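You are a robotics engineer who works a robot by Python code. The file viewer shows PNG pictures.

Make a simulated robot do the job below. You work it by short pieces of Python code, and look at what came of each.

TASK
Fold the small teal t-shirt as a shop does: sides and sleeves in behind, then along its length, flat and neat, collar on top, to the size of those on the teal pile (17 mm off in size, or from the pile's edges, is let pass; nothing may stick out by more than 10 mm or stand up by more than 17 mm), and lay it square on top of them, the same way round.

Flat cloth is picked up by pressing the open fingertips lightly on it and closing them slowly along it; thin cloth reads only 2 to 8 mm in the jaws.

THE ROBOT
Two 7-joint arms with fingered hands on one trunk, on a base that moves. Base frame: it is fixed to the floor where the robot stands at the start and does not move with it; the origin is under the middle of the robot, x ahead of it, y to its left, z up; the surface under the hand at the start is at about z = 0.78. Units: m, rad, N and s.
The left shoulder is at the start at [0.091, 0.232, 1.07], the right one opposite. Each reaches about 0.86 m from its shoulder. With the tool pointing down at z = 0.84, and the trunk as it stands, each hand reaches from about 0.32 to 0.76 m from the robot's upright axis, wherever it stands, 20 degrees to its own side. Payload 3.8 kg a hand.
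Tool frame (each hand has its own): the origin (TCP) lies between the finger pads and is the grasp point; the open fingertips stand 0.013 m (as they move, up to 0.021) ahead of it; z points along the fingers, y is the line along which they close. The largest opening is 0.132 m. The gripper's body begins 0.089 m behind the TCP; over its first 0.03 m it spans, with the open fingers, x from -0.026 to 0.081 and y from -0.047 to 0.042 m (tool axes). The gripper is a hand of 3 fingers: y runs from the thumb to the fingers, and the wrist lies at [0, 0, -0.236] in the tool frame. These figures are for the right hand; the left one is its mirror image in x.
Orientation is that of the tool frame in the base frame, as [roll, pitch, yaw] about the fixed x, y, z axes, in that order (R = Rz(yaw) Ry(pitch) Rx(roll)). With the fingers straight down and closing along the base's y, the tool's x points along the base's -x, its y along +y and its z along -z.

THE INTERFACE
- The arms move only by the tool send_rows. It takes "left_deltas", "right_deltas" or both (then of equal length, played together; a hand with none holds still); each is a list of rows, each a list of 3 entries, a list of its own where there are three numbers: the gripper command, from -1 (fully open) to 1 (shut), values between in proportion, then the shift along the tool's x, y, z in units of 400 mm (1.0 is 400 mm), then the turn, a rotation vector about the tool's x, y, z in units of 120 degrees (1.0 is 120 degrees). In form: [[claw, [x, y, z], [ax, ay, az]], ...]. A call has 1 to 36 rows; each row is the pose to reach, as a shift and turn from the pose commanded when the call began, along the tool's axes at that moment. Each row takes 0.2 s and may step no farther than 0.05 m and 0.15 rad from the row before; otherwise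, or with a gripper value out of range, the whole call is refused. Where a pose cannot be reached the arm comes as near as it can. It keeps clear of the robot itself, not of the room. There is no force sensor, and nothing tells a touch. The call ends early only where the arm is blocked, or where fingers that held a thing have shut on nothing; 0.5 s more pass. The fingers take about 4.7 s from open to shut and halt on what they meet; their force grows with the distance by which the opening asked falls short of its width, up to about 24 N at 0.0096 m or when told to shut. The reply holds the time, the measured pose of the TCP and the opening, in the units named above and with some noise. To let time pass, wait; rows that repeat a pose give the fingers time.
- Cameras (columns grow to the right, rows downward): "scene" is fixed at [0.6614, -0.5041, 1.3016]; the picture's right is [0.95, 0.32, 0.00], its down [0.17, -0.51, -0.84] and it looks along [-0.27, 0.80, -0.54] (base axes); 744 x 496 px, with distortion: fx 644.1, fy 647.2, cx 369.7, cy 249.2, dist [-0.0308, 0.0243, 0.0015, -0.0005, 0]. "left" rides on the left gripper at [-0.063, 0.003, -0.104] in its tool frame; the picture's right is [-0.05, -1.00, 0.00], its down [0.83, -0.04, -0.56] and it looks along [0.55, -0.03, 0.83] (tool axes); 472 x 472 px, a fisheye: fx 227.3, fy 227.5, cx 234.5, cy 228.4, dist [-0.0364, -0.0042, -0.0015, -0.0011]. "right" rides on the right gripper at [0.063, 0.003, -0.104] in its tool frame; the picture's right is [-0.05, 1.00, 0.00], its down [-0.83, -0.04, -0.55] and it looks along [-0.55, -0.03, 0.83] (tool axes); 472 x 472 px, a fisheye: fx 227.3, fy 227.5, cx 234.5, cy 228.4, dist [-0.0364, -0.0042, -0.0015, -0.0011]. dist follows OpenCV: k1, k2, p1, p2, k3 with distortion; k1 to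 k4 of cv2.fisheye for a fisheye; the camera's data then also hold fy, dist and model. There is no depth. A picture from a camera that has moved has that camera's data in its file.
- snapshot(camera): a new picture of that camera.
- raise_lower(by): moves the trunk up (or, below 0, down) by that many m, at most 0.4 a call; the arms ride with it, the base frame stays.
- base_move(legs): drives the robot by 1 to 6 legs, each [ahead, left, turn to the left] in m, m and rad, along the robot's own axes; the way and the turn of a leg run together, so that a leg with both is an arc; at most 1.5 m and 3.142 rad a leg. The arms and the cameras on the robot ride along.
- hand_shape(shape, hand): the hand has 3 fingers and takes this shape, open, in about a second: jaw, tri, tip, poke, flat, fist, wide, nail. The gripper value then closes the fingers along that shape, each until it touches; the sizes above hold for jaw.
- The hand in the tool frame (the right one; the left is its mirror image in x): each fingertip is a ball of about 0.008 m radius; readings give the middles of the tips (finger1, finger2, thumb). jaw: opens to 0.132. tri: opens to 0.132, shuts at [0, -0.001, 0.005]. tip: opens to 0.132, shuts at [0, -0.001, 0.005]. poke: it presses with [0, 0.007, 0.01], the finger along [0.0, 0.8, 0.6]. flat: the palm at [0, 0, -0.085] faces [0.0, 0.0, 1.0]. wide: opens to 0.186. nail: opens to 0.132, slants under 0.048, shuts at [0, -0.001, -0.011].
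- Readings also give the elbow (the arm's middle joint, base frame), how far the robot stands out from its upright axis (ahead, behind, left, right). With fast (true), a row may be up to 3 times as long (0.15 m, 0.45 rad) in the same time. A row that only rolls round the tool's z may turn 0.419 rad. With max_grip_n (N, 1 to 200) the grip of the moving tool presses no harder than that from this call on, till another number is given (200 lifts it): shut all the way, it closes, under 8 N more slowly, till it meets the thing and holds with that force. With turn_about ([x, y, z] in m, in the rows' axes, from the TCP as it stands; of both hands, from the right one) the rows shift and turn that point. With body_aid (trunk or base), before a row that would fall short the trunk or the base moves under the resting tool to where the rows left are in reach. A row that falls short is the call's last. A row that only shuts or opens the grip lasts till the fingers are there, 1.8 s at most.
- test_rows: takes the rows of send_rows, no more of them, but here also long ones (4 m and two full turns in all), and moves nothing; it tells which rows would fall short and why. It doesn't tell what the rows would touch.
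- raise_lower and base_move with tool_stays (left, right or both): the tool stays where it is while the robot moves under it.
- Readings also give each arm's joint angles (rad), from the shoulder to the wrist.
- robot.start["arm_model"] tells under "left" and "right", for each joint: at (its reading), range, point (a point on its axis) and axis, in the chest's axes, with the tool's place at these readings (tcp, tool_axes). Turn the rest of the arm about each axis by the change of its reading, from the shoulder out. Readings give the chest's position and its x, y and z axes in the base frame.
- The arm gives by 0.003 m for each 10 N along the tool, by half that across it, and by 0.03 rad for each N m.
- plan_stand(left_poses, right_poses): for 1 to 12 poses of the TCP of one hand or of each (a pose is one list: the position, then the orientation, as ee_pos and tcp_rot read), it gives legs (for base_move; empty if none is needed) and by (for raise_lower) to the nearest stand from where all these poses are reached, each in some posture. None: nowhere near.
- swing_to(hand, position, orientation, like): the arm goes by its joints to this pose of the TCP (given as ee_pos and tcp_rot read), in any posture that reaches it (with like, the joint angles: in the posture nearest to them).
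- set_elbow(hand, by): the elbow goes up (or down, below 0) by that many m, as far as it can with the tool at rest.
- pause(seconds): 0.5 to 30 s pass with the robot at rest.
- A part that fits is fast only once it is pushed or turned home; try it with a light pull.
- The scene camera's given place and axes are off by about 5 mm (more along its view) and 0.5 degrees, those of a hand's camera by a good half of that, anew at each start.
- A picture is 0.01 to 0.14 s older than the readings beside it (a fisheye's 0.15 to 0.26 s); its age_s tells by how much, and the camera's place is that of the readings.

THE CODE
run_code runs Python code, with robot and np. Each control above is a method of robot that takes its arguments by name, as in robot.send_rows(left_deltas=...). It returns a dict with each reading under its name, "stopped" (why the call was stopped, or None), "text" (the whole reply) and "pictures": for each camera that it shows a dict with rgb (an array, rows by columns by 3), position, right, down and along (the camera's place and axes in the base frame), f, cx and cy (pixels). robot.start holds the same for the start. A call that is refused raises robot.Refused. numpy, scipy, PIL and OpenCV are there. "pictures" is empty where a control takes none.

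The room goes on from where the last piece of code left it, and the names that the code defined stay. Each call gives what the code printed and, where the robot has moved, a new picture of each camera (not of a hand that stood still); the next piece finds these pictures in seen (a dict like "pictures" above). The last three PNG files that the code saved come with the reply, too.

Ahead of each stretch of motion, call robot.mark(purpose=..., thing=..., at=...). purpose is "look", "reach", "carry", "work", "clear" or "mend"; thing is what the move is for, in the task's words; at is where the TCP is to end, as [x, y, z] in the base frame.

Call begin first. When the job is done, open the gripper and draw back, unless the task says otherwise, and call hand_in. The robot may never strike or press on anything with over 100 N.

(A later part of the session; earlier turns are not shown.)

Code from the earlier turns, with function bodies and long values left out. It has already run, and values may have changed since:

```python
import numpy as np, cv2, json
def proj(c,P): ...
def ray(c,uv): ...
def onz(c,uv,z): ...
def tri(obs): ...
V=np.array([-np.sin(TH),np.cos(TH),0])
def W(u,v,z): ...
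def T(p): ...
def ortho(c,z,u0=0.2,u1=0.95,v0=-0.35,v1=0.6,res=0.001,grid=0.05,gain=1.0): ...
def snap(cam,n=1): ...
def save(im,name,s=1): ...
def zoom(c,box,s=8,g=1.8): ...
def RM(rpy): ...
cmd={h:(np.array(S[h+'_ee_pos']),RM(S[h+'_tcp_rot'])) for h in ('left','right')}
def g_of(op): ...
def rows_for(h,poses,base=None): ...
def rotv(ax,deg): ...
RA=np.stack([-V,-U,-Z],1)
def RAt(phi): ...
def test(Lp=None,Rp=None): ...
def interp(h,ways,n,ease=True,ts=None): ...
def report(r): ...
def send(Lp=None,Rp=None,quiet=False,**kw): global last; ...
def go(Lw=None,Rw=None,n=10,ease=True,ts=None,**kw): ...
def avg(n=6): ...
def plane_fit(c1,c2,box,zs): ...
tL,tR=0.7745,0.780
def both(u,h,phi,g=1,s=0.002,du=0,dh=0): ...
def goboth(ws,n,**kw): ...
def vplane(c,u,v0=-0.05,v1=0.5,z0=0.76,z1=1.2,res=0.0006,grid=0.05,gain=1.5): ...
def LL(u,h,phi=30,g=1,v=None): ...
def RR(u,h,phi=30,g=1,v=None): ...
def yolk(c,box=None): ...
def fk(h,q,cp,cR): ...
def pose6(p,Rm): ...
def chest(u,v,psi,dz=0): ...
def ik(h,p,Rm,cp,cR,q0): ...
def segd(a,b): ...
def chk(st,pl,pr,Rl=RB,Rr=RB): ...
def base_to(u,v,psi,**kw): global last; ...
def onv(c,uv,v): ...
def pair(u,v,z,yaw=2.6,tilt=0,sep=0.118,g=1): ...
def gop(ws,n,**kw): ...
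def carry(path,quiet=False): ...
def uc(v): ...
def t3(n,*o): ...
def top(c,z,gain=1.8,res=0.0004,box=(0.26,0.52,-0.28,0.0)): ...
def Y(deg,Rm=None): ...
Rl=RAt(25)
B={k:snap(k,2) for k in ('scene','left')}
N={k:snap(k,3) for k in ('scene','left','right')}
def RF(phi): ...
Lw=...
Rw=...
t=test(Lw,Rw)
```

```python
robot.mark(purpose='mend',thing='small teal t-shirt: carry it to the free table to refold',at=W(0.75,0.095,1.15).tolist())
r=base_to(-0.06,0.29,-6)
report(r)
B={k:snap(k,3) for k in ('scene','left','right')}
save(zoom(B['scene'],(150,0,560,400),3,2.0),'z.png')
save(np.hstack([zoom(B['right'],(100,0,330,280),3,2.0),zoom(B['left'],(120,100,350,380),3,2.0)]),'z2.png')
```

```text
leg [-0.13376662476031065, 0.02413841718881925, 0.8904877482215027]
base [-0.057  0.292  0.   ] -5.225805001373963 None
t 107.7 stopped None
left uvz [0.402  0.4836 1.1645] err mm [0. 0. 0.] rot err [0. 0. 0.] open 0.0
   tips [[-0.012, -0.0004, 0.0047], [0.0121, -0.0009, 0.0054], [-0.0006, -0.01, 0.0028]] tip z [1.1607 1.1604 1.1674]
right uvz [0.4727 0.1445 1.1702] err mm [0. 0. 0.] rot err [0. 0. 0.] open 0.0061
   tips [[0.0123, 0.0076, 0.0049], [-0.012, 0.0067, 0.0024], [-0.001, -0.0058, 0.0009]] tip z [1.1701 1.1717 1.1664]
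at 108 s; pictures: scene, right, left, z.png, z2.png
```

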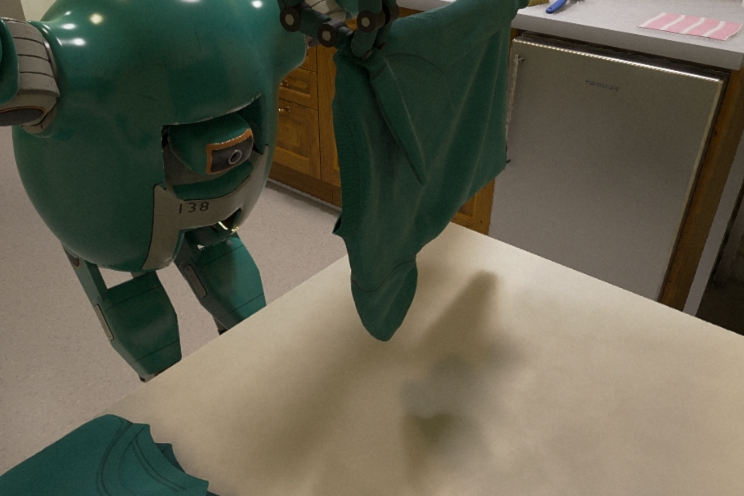

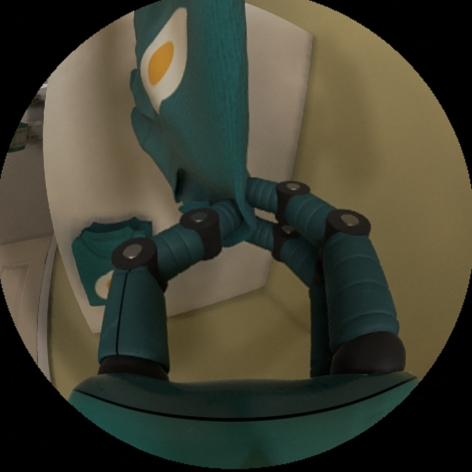

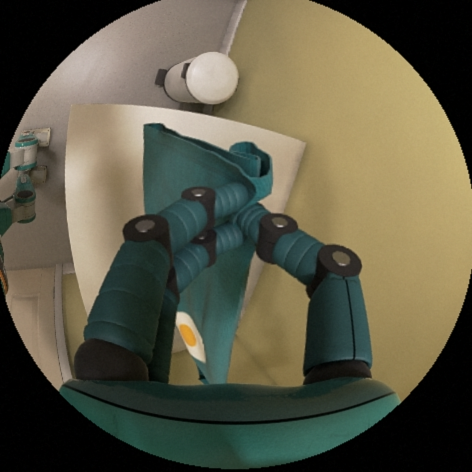

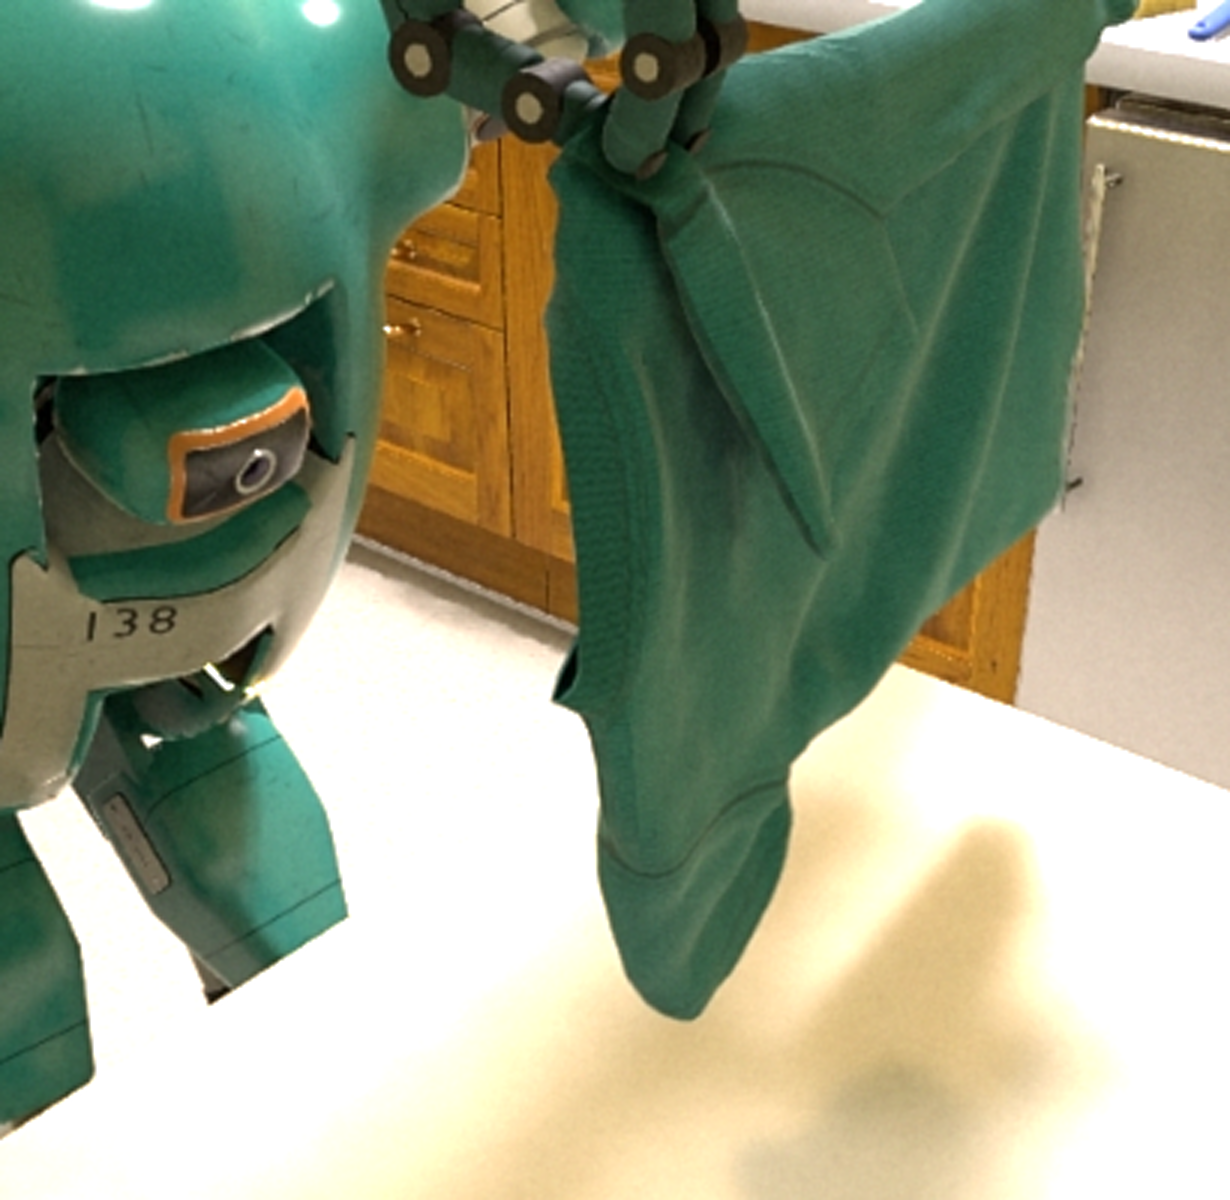

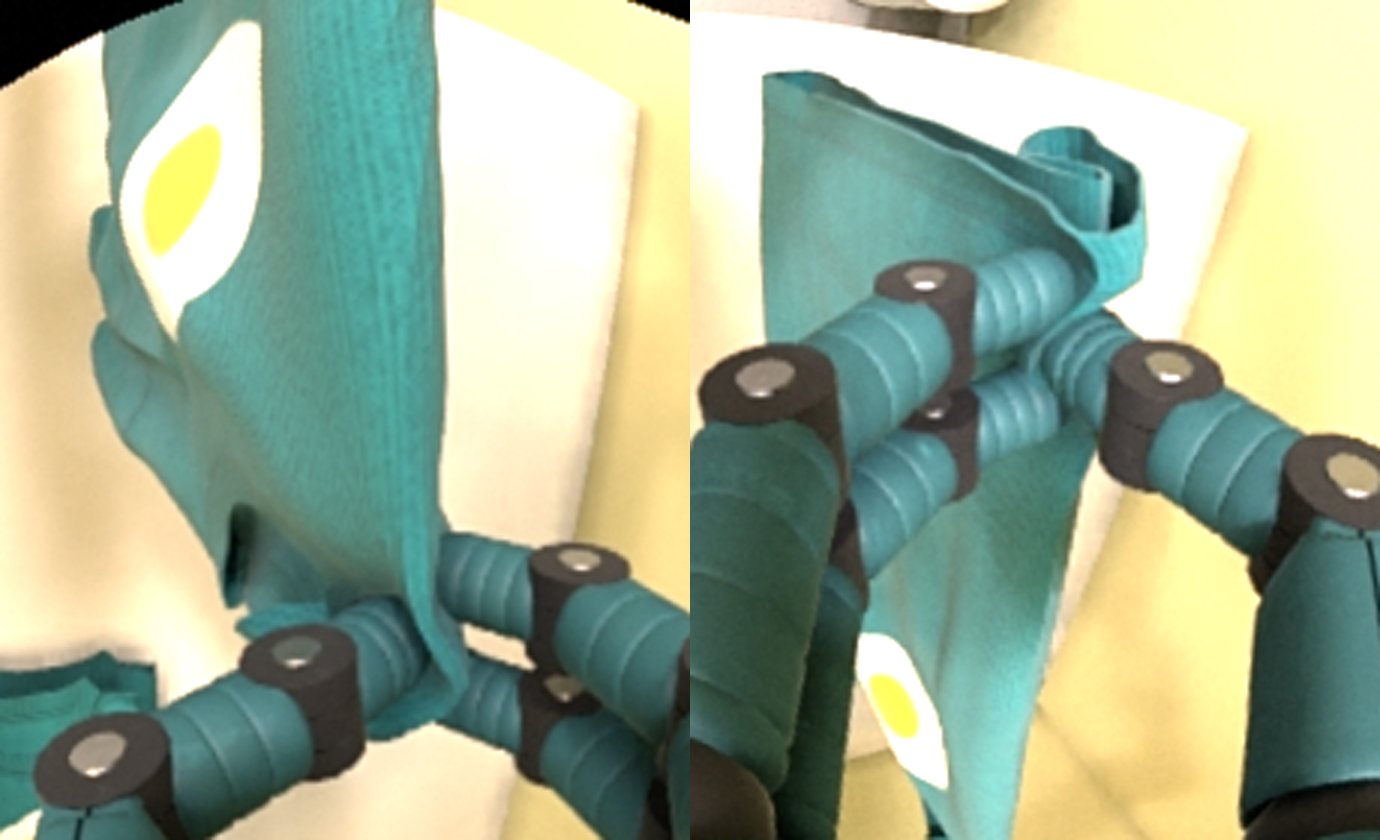

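```python
vL,vR=0.456,0.101
def two(u,h,phi,g=1,du=0): return (W(u+du,vL,tL+h),RAt(phi),g),(W(u,vR,tR+h),RF(phi),g)
ws=[two(0.62,0.385,45),two(0.77,0.365,52),two(0.745,0.325,50),two(0.60,0.19,44),two(0.47,0.07,42),two(0.40,0.022,42)]
t=test([w[0] for w in ws],[w[1] for w in ws])
for a,b in ws: chk((-0.057,0.292,-5.2),a[0],b[0],a[1],b[1])
if 'every row is in reach' in t['text']:
    robot.mark(purpose='mend',thing='small teal t-shirt: lay it face down with the near side and sleeve folded in',at=W(0.40,vR,0.802).tolist())
    r=gop(ws[:5],34,ts=[0.24,0.45,0.53,0.77,1.0])
    B={k:snap(k,3) for k in ('scene','left','right')}
    save(ortho(B['scene'],0.786,0.35,0.83,0.0,0.55,0.0006,gain=1.4),'o1.png')
    save(np.hstack([ortho(B['left'],0.78,0.38,0.80,0.2,0.53,0.0006,gain=1.6),ortho(B['right'],0.786,0.38,0.80,0.0,0.33,0.0006,gain=1.8)]),'o.png')
```

```text
left hand would fall short: row 6 (row 6: joint 4 at its end (1 is at the shoulder); short by 0.059 m and 0.0 rad; another posture of the arm reaches the last pose; with body_aid the robot looks for a place from which the rows are in reach)
left fingertips at the last pose, as now bent (base frame): [[0.541, 0.297, 0.793], [0.534, 0.275, 0.794], [0.543, 0.284, 0.801]]
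right fingertips at the last pose, as now bent (base frame): [[0.422, -0.037, 0.805], [0.412, -0.059, 0.804], [0.406, -0.044, 0.798]]
(-0.057, 0.292, -5.2) err 0.0 0.0 gap 0.355 relbow [ 0.22 -0.08  1.28] ql [ 2.9  1.2 -2.   1.6 -1.5  1.2  1. ] qr [ 2.8  1.  -1.8  1.4  1.7 -1.1  0.8]
(-0.057, 0.292, -5.2) err 0.0 0.0 gap 0.355 relbow [0.31 0.03 1.2 ] ql [ 2.6  1.  -1.8  1.  -1.6  1.   0.7] qr [ 2.5  0.6 -1.7  0.5  1.7 -1.   0.4]
(-0.057, 0.292, -5.2) err 0.0 0.0 gap 0.355 relbow [ 0.3  -0.02  1.21] ql [ 2.5  1.1 -1.8  1.2 -1.7  1.   0.9] qr [ 2.5  0.8 -1.7  0.9  1.6 -0.9  0.7]
(-0.057, 0.292, -5.2) err 0.0 0.0 gap 0.355 relbow [ 0.25 -0.13  1.19] ql [ 2.5  1.3 -1.9  2.  -2.   1.1  1.4] qr [ 2.4  1.1 -1.8  1.8  1.2 -1.   1.3]
(-0.057, 0.292, -5.2) err 0.0 0.0 gap 0.355 relbow [ 0.24 -0.16  1.14] ql [ 2.2  1.4 -1.9  2.5 -2.4  1.3  1.9] qr [ 2.2  1.2 -1.8  2.3  0.8 -1.2  1.8]
(-0.057, 0.292, -5.2) err 0.014 0.0 gap 0.339 relbow [ 0.25 -0.16  1.13] ql [ 2.6  0.9 -2.6  2.5 -2.6  1.1  2.6] qr [ 2.1  1.2 -2.   2.5  0.5 -1.3  2. ]
at 110 s; pictures: scene
```

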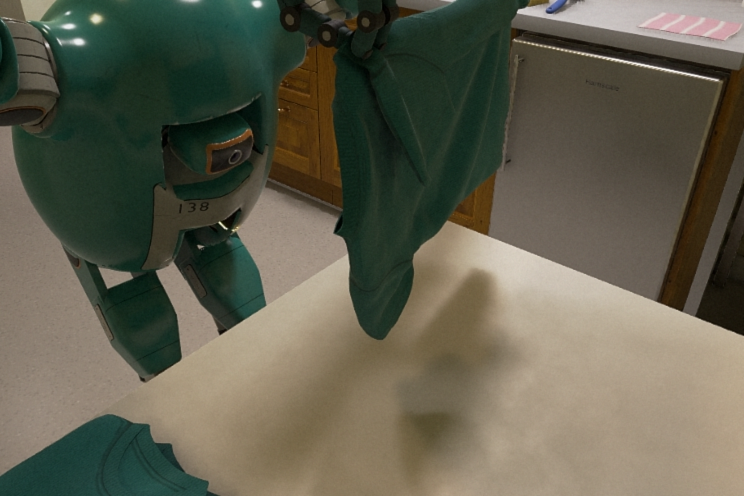

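```python
ws=[two(0.62,0.385,45),two(0.77,0.365,52),two(0.745,0.325,50),two(0.61,0.19,42),two(0.485,0.065,36)]
t=test([w[0] for w in ws],[w[1] for w in ws])
if 'every row is in reach' in t['text']:
    robot.mark(purpose='mend',thing='small teal t-shirt: lay it face down with the near side and sleeve folded in',at=W(0.40,vR,0.802).tolist())
    r=gop(ws,35,ts=[0.24,0.45,0.53,0.77,1.0])
    B={k:snap(k,3) for k in ('scene','left','right')}
    save(ortho(B['scene'],0.786,0.35,0.83,0.0,0.55,0.0006,gain=1.4),'o1.png')
    save(np.hstack([ortho(B['left'],0.78,0.42,0.84,0.2,0.53,0.0006,gain=1.6),ortho(B['right'],0.786,0.42,0.84,0.0,0.33,0.0006,gain=1.8)]),'o.png')
```

```text
every row is in reach
left fingertips at the last pose, as now bent (base frame): [[0.621, 0.268, 0.836], [0.613, 0.245, 0.836], [0.623, 0.254, 0.843]]
right fingertips at the last pose, as now bent (base frame): [[0.501, -0.067, 0.847], [0.492, -0.089, 0.846], [0.486, -0.074, 0.842]]
t 117.6 stopped None
left uvz [0.4841 0.4562 0.8397] err mm [-0.9  0.2  0.2] rot err [ 0.004 -0.001 -0.001] open 0.0
   tips [[-0.012, -0.0004, 0.0047], [0.0121, -0.0009, 0.0054], [-0.0006, -0.01, 0.0028]] tip z [0.8362 0.8358 0.8433]
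right uvz [0.484  0.1014 0.8453] err mm [-1.   0.4  0.3] rot err [ 0.002 -0.    -0.002] open 0.0058
   tips [[0.0123, 0.0076, 0.0049], [-0.0128, 0.0068, 0.0038], [0.0001, -0.0046, 0.0011]] tip z [0.8458 0.8462 0.8417]
at 118 s; pictures: scene, right, left, o1.png, o.png
```

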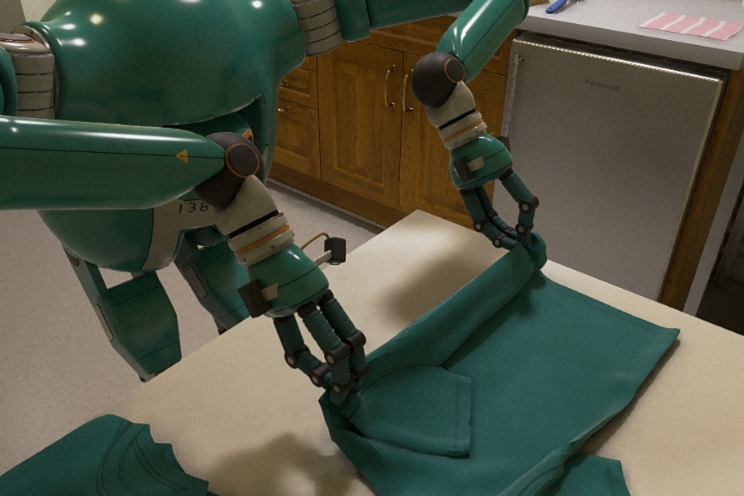

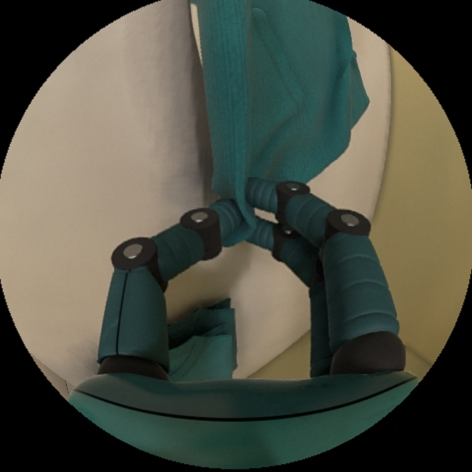

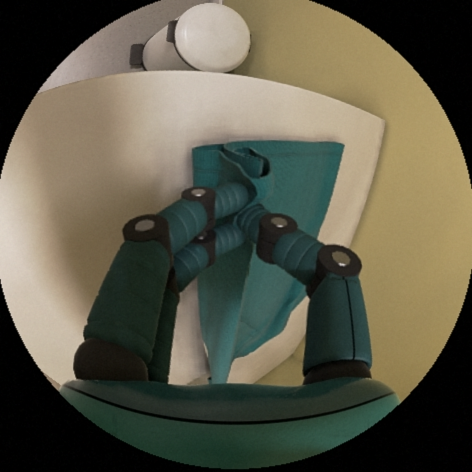

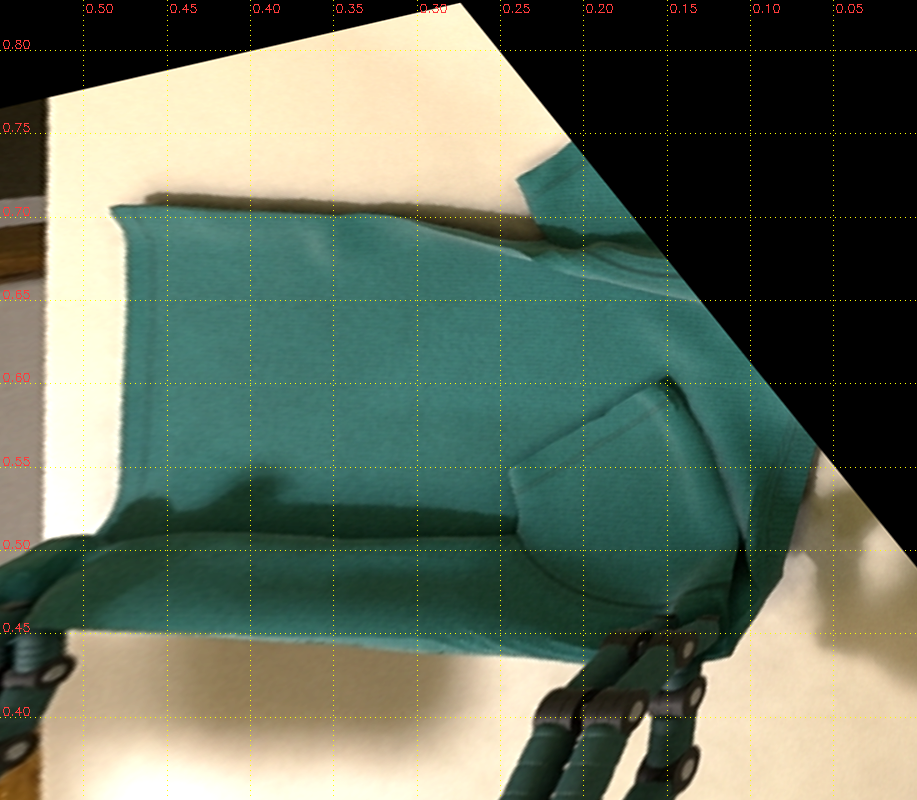

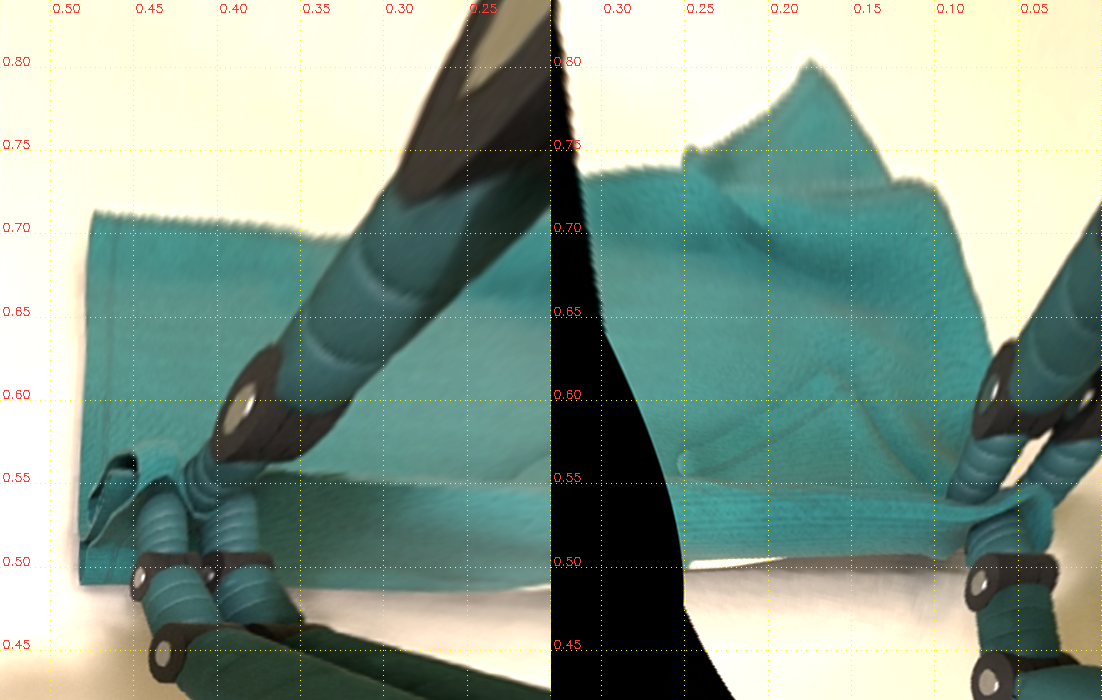

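```python
r=base_to(-0.057-0.07,0.292,-5.2258); report(r)
vL,vR=T(cmd['left'][0])[1],T(cmd['right'][0])[1]
ws=[two(0.40,0.04,38),two(0.385,0.021,41)]
t=test([w[0] for w in ws],[w[1] for w in ws])
if 'every row is in reach' in t['text']:
    r=gop(ws,6)
B={k:snap(k,3) for k in ('scene','left','right')}
save(ortho(B['scene'],0.787,0.33,0.80,0.0,0.55,0.0006,gain=1.4),'o1.png')
save(zoom(B['scene'],(220,220,660,496),3,1.8),'z.png')
save(np.hstack([zoom(B['right'],(170,0,420,280),3,2.0),zoom(B['left'],(140,100,390,380),3,2.0)]),'z2.png')
```

```text
leg [-0.06936252231396448, -0.006241901902325485, 8.72904428184107e-08]
base [-0.129  0.295  0.   ] -5.168509221860881 None
t 119.2 stopped None
left uvz [0.4135 0.4566 0.8397] err mm [0. 0. 0.] rot err [0. 0. 0.] open 0.0
   tips [[-0.012, -0.0004, 0.0047], [0.0121, -0.0009, 0.0054], [-0.0006, -0.01, 0.0028]] tip z [0.8362 0.8358 0.8433]
right uvz [0.413  0.102  0.8452] err mm [0. 0. 0.] rot err [0. 0. 0.] open 0.0058
   tips [[0.0123, 0.0076, 0.0049], [-0.0128, 0.0068, 0.0038], [0.0001, -0.0046, 0.0011]] tip z [0.8457 0.8461 0.8416]
every row is in reach
left fingertips at the last pose, as now bent (base frame): [[0.528, 0.303, 0.792], [0.52, 0.28, 0.792], [0.529, 0.29, 0.8]]
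right fingertips at the last pose, as now bent (base frame): [[0.408, -0.031, 0.803], [0.399, -0.053, 0.803], [0.393, -0.038, 0.797]]
t 120.9 stopped None
left uvz [0.3844 0.4561 0.7951] err mm [-0.6 -0.5 -0.4] rot err [-0.    -0.002 -0.003] open 0.0
   tips [[-0.012, -0.0004, 0.0047], [0.0121, -0.0009, 0.0054], [-0.0006, -0.01, 0.0028]] tip z [0.7918 0.7916 0.7996]
right uvz [0.3845 0.102  0.8014] err mm [-0.5  0.   0.4] rot err [0.004 0.002 0.   ] open 0.0058
   tips [[0.0123, 0.0076, 0.0049], [-0.0128, 0.0068, 0.0038], [0.0001, -0.0046, 0.0011]] tip z [0.8027 0.8029 0.7976]
at 121 s; pictures: scene, right, left, o1.png, z.png, z2.png
```

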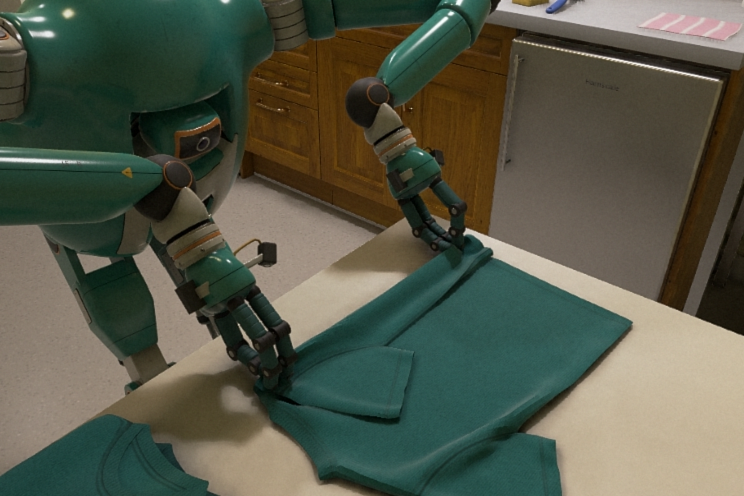

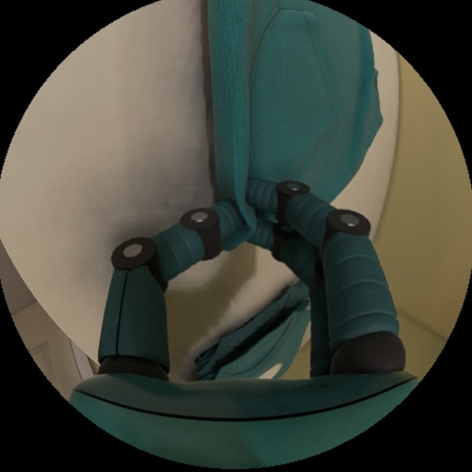

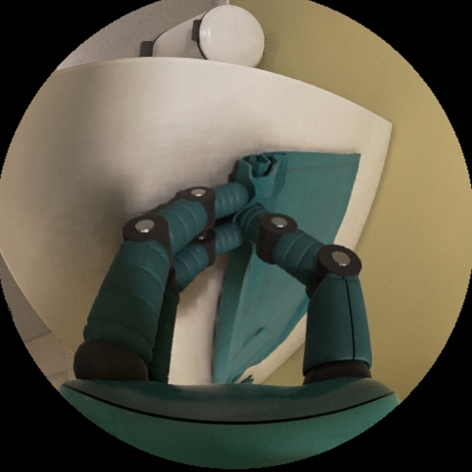

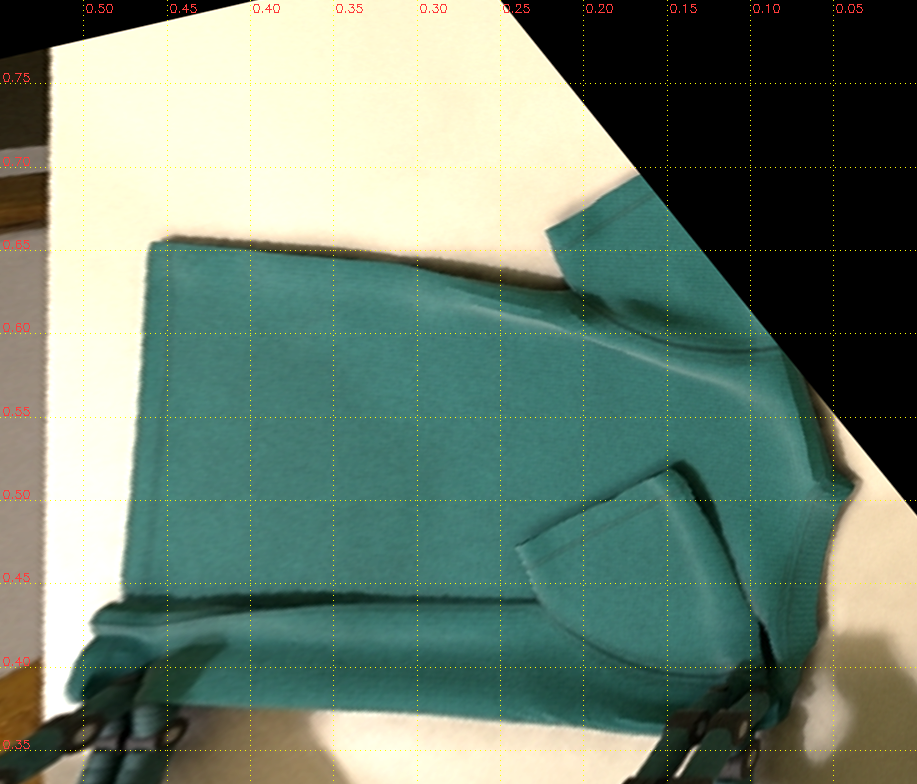

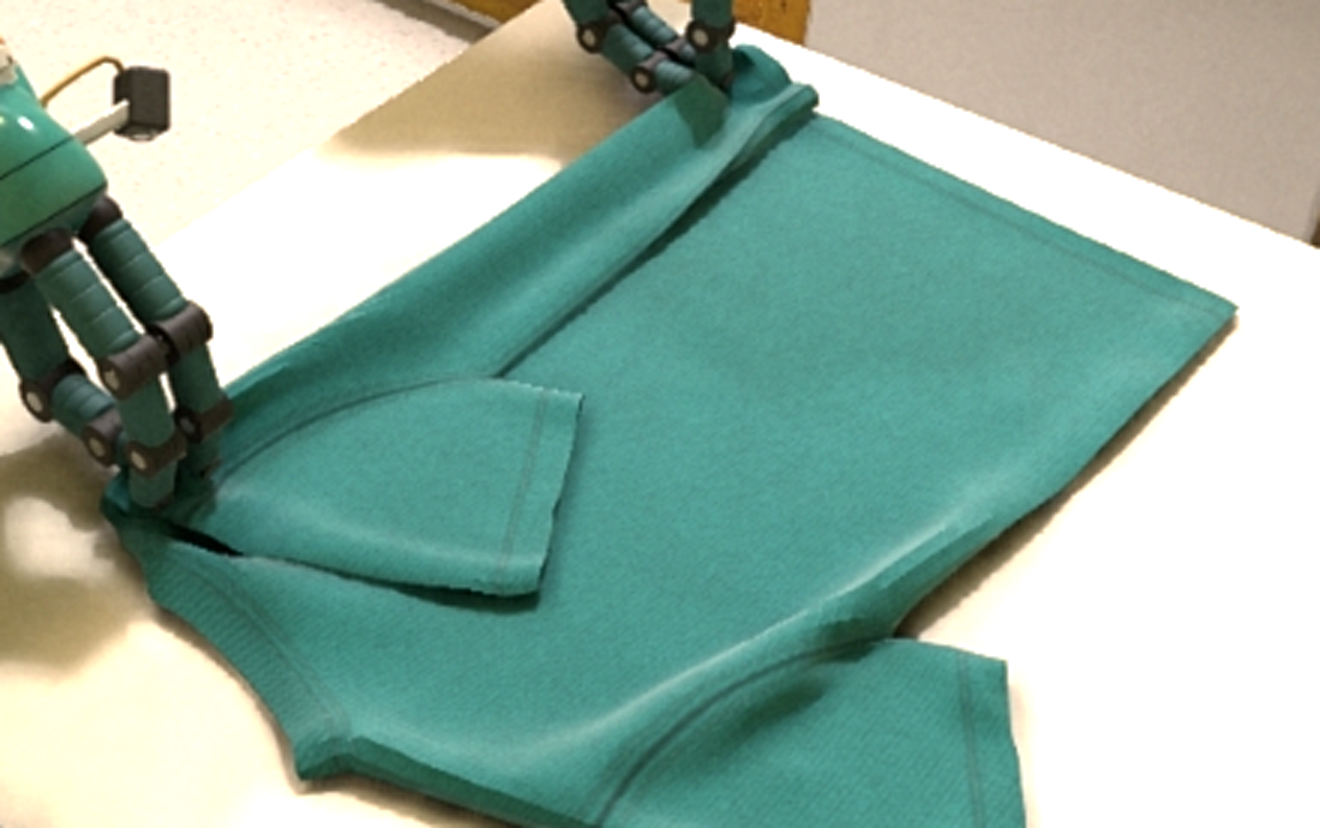

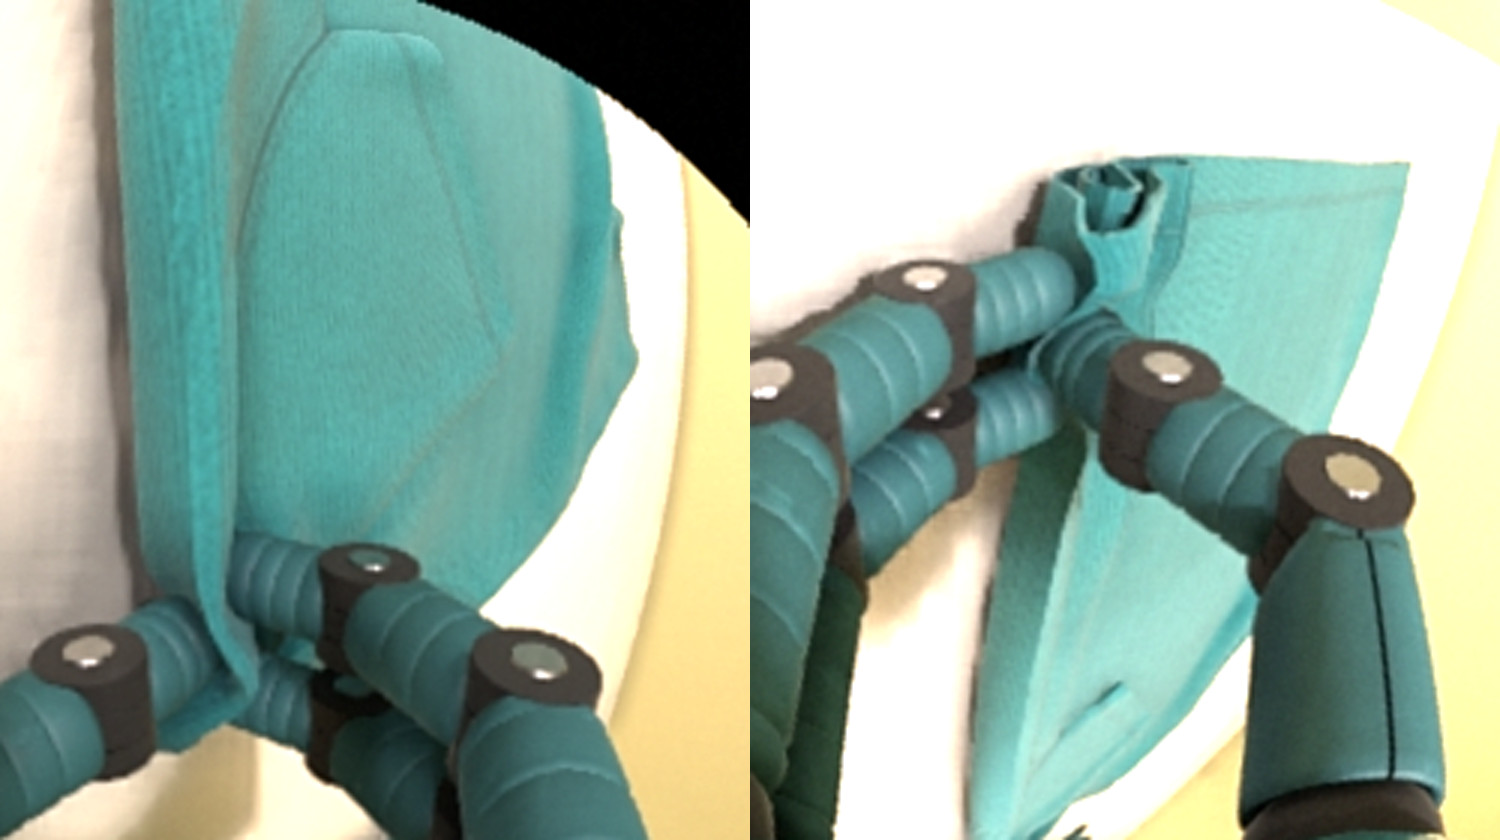

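```python
robot.mark(purpose='clear',thing='small teal t-shirt, near side folded',at=W(0.42,vR,0.90).tolist())
seq=[(0.382,0.023,41,0.016),(0.378,0.026,41,0.028),(0.376,0.026,41,0.028),(0.368,0.027,40,0.028),(0.358,0.032,37,0.028),(0.352,0.045,32,0.03),(0.355,0.065,26,0.033),(0.368,0.088,19,0.036),(0.388,0.105,12,0.038),(0.408,0.115,5,0.04),(0.42,0.12,0,0.04)]
ws=[two(u,h,f,g_of(o)) for u,h,f,o in seq]
t=test([w[0] for w in ws],[w[1] for w in ws])
r=send([w[0] for w in ws],[w[1] for w in ws])
B={k:snap(k,3) for k in ('scene','left','right')}
save(ortho(B['scene'],0.787,0.33,0.80,0.0,0.55,0.0006,gain=1.4),'o1.png')
save(zoom(B['scene'],(220,220,660,496),3,1.8),'z.png')
save(np.hstack([ortho(B['left'],0.78,0.33,0.75,0.2,0.53,0.0005,gain=1.6),ortho(B['right'],0.786,0.33,0.75,0.0,0.33,0.0005,gain=1.8)]),'o.png')
```

```text
every row is in reach
left fingertips at the last pose, as now bent (base frame): [[0.557, 0.292, 0.89], [0.55, 0.269, 0.89], [0.562, 0.277, 0.892]]
right fingertips at the last pose, as now bent (base frame): [[0.44, -0.043, 0.896], [0.431, -0.065, 0.896], [0.424, -0.05, 0.899]]
t 123.7 stopped None
left uvz [0.4193 0.4567 0.8947] err mm [-0.7  0.1  0.2] rot err [ 0.    -0.001  0.002] open 0.0394
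   tips [[-0.0118, 0.0273, 0.0056], [0.0116, 0.0281, 0.0046], [0.0, -0.0293, 0.0043]] tip z [0.8891 0.8901 0.8904]
right uvz [0.4193 0.1021 0.9001] err mm [-0.7  0.1  0.1] rot err [ 0.002 -0.     0.001] open 0.0384
   tips [[0.0114, 0.027, 0.0065], [-0.0118, 0.0277, 0.0048], [-0.0003, -0.0292, 0.0031]] tip z [0.8936 0.8953 0.897 ]
at 124 s; pictures: scene, right, left, o1.png, z.png, o.png
```

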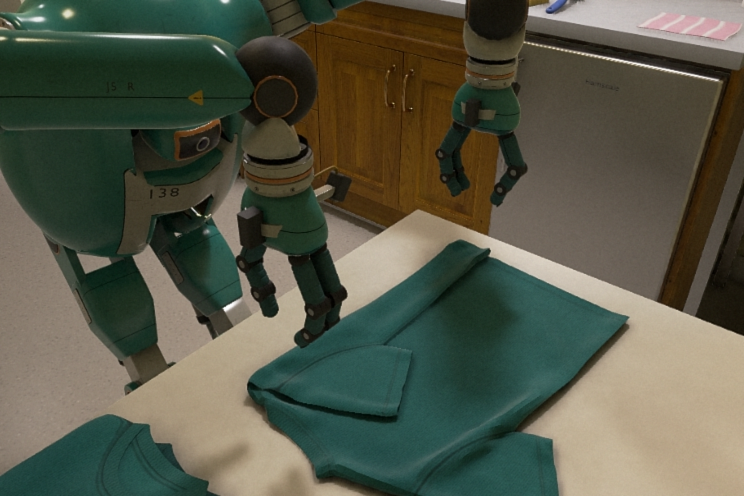

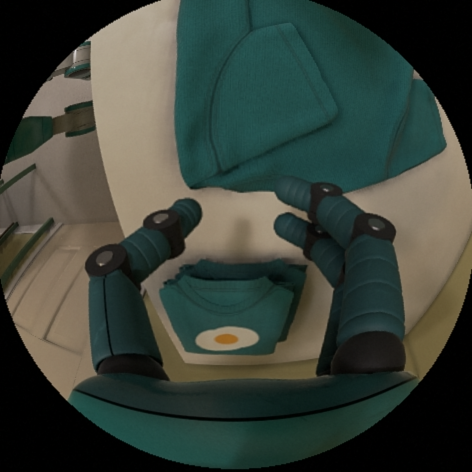

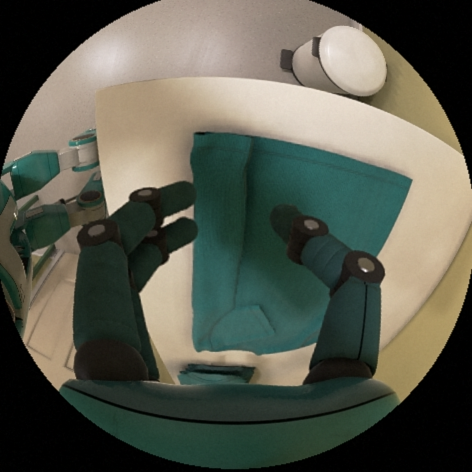

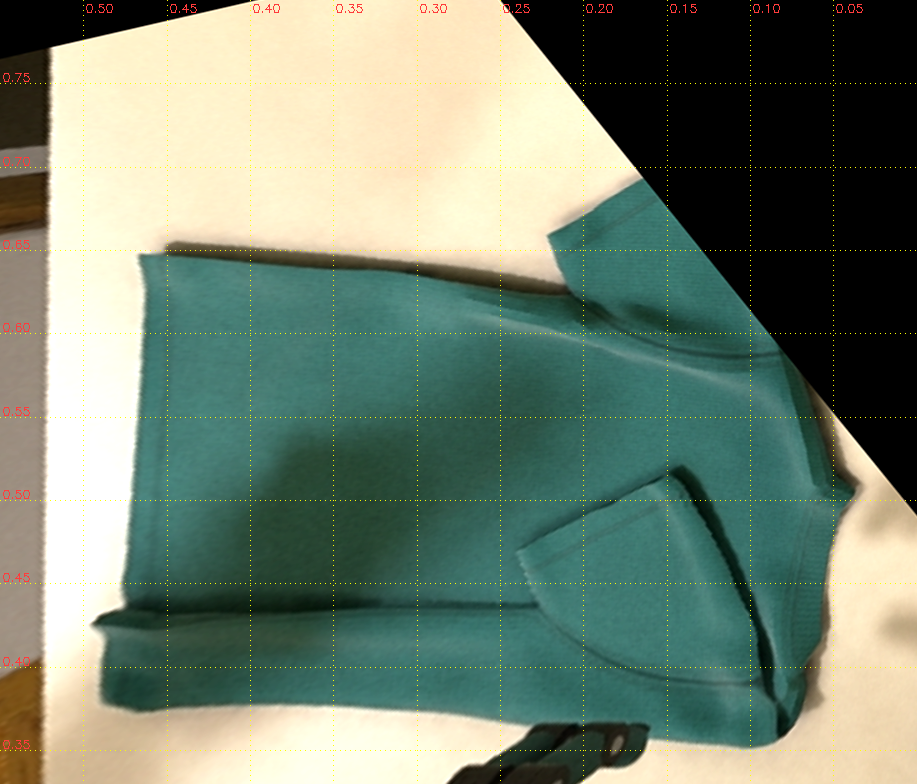

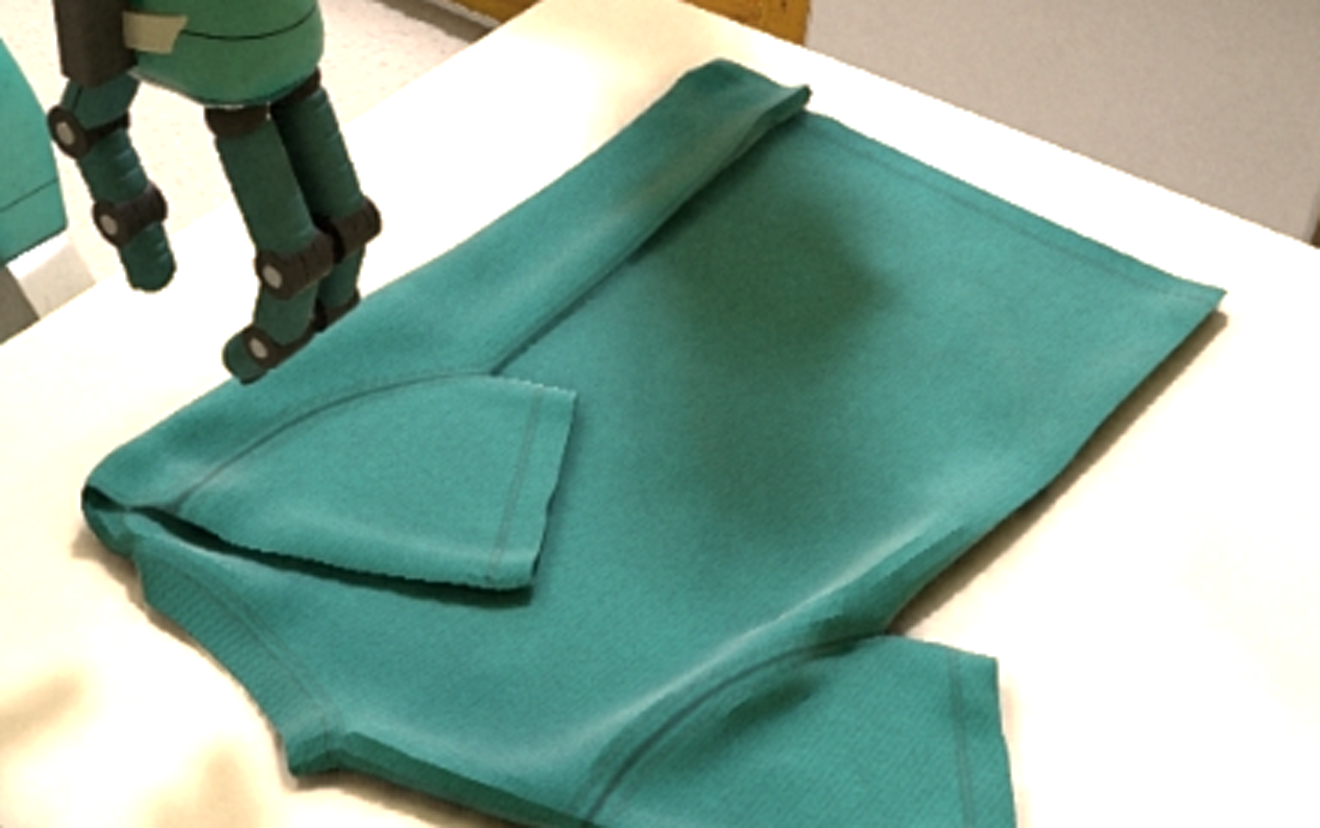

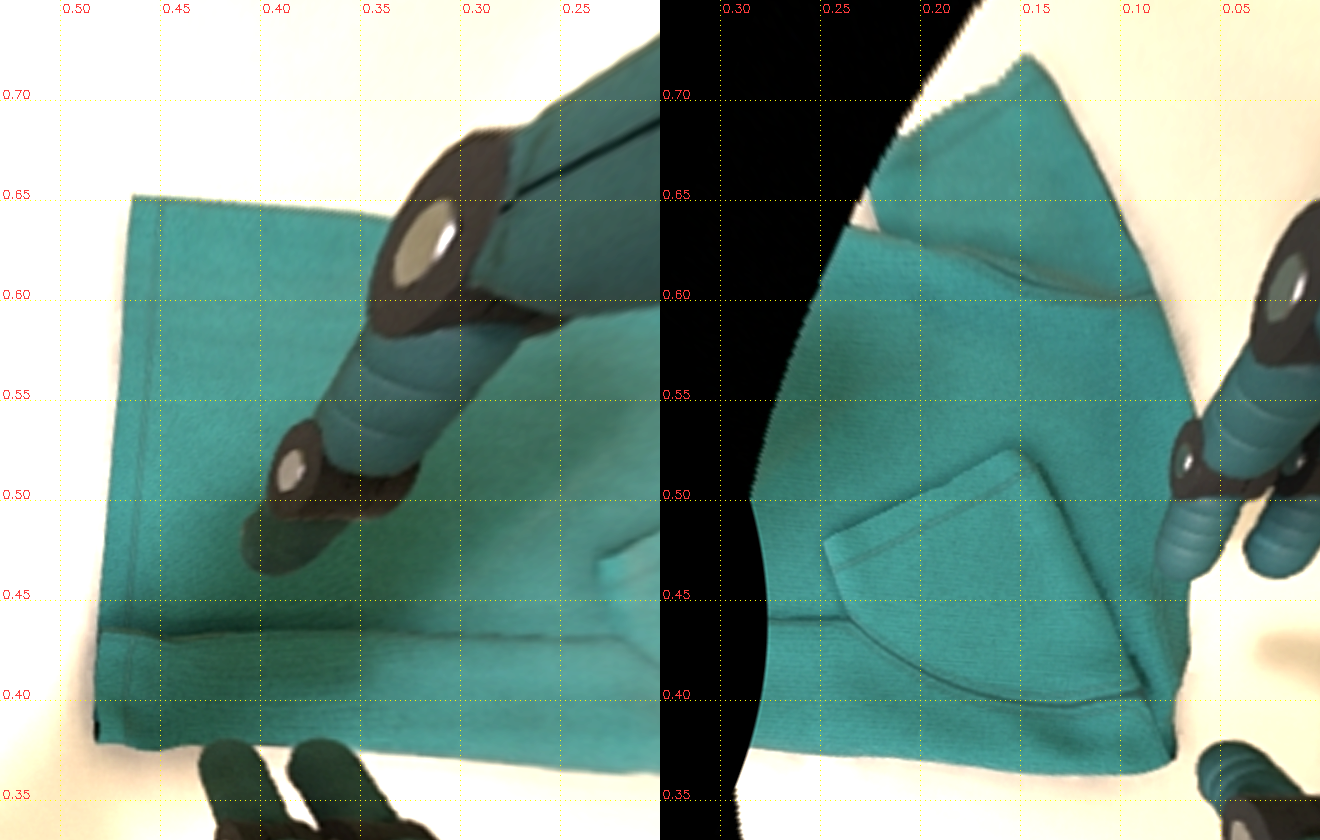

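```python
O=B
save(np.hstack([zoom(O['right'],(150,245,320,375),5,2.2),zoom(O['scene'],(60,386,230,496),5,2.2)[np.minimum(np.arange(650),549)]]),'z.png')
save(np.hstack([top(O['right'],0.79,box=(0.25,0.55,-0.3,0.02),res=0.0005),top(O['right'],0.816,box=(0.25,0.55,-0.3,0.02),res=0.0005)]),'p.png')
```

```text
at 124 s; pictures: z.png, p.png
```

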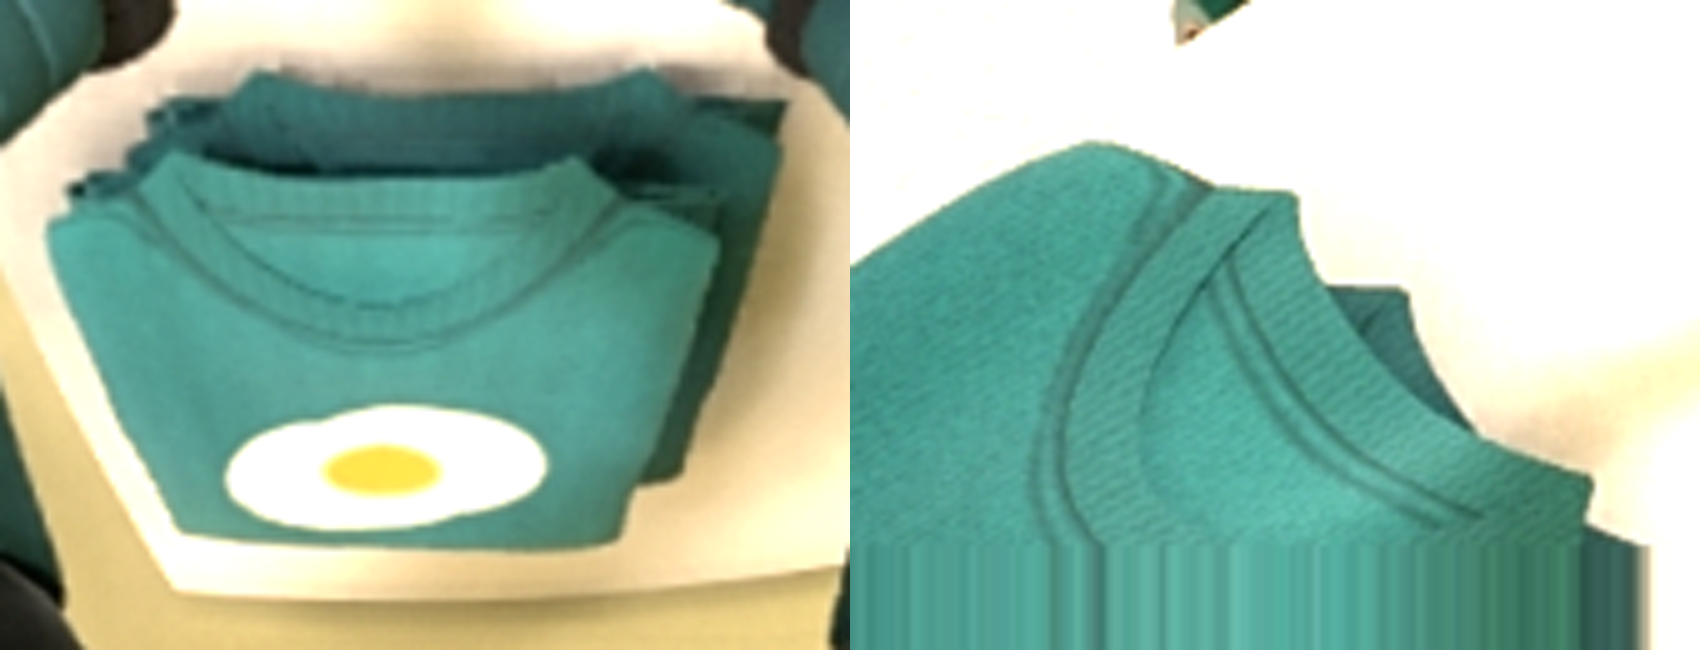

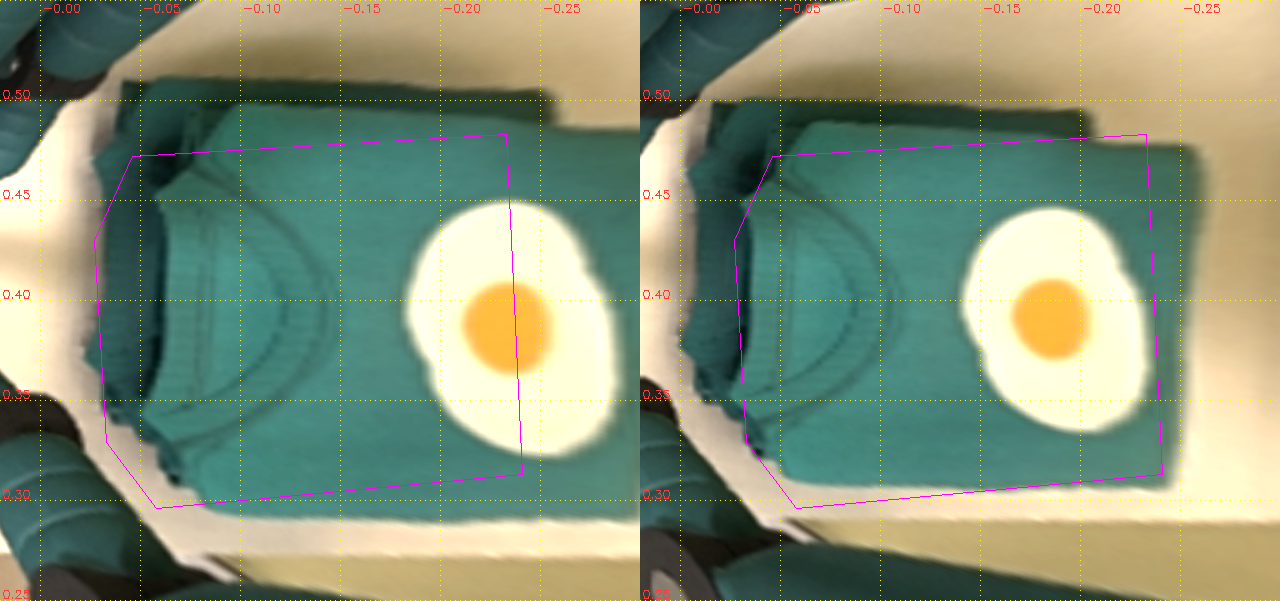

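```python
robot.mark(purpose='reach',thing='small teal t-shirt, far sleeve tip and far hem corner',at=W(0.686,0.152,0.796).tolist())
r=base_to(0.025,0.24,0)
g8=g_of(0.028)
Lw=[(W(0.627,0.448,0.835),RA,g8)];Rw=[(W(0.686,0.152,0.84),RF(0),g8)]
t=test(Lw+[(W(0.627,0.448,0.79),RA,0),(W(0.55,0.45,0.88),RAt(8),0),(W(0.465,0.455,0.80),RAt(15),0)],Rw+[(W(0.686,0.152,0.795),RF(0),0),(W(0.54,0.16,0.95),RF(5),0),(W(0.385,0.17,0.81),RF(10),0)])
r=go(Lw,Rw,n=7)
B={k:snap(k,3) for k in ('scene','left','right')}
save(np.hstack([ortho(B['left'],0.778,0.5,0.76,0.3,0.53,0.0004,gain=1.6),ortho(B['right'],0.784,0.5,0.76,0.03,0.28,0.0004,gain=1.8)]),'o.png')
```

```text
leg [0.15692595311245916, -0.04757033940162803, 0.09020750334116245]
base [0.027 0.237 0.   ] -0.011889065683470455 None
every row is in reach
left fingertips at the last pose, as now bent (base frame): [[0.575, 0.284, 0.788], [0.567, 0.261, 0.788], [0.622, 0.253, 0.803]]
right fingertips at the last pose, as now bent (base frame): [[0.45, 0.026, 0.809], [0.443, 0.003, 0.81], [0.394, 0.034, 0.801]]
t 127.6 stopped None
left uvz [0.6272 0.4483 0.8341] err mm [ 0.2  0.3 -0.9] rot err [ 0.002 -0.002 -0.   ] open 0.0269
   tips [[-0.0114, 0.0219, 0.0059], [0.0117, 0.0222, 0.0063], [0.0001, -0.0234, 0.0036]] tip z [0.8282 0.8277 0.8305]
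right uvz [0.6863 0.1521 0.8402] err mm [0.3 0.1 0.2] rot err [-0.005  0.002  0.002] open 0.0298
   tips [[0.0118, 0.0218, 0.0048], [-0.0123, 0.0224, 0.0049], [0.0001, -0.0231, 0.0043]] tip z [0.8353 0.8353 0.8359]
at 128 s; pictures: scene, right, left, o.png
```

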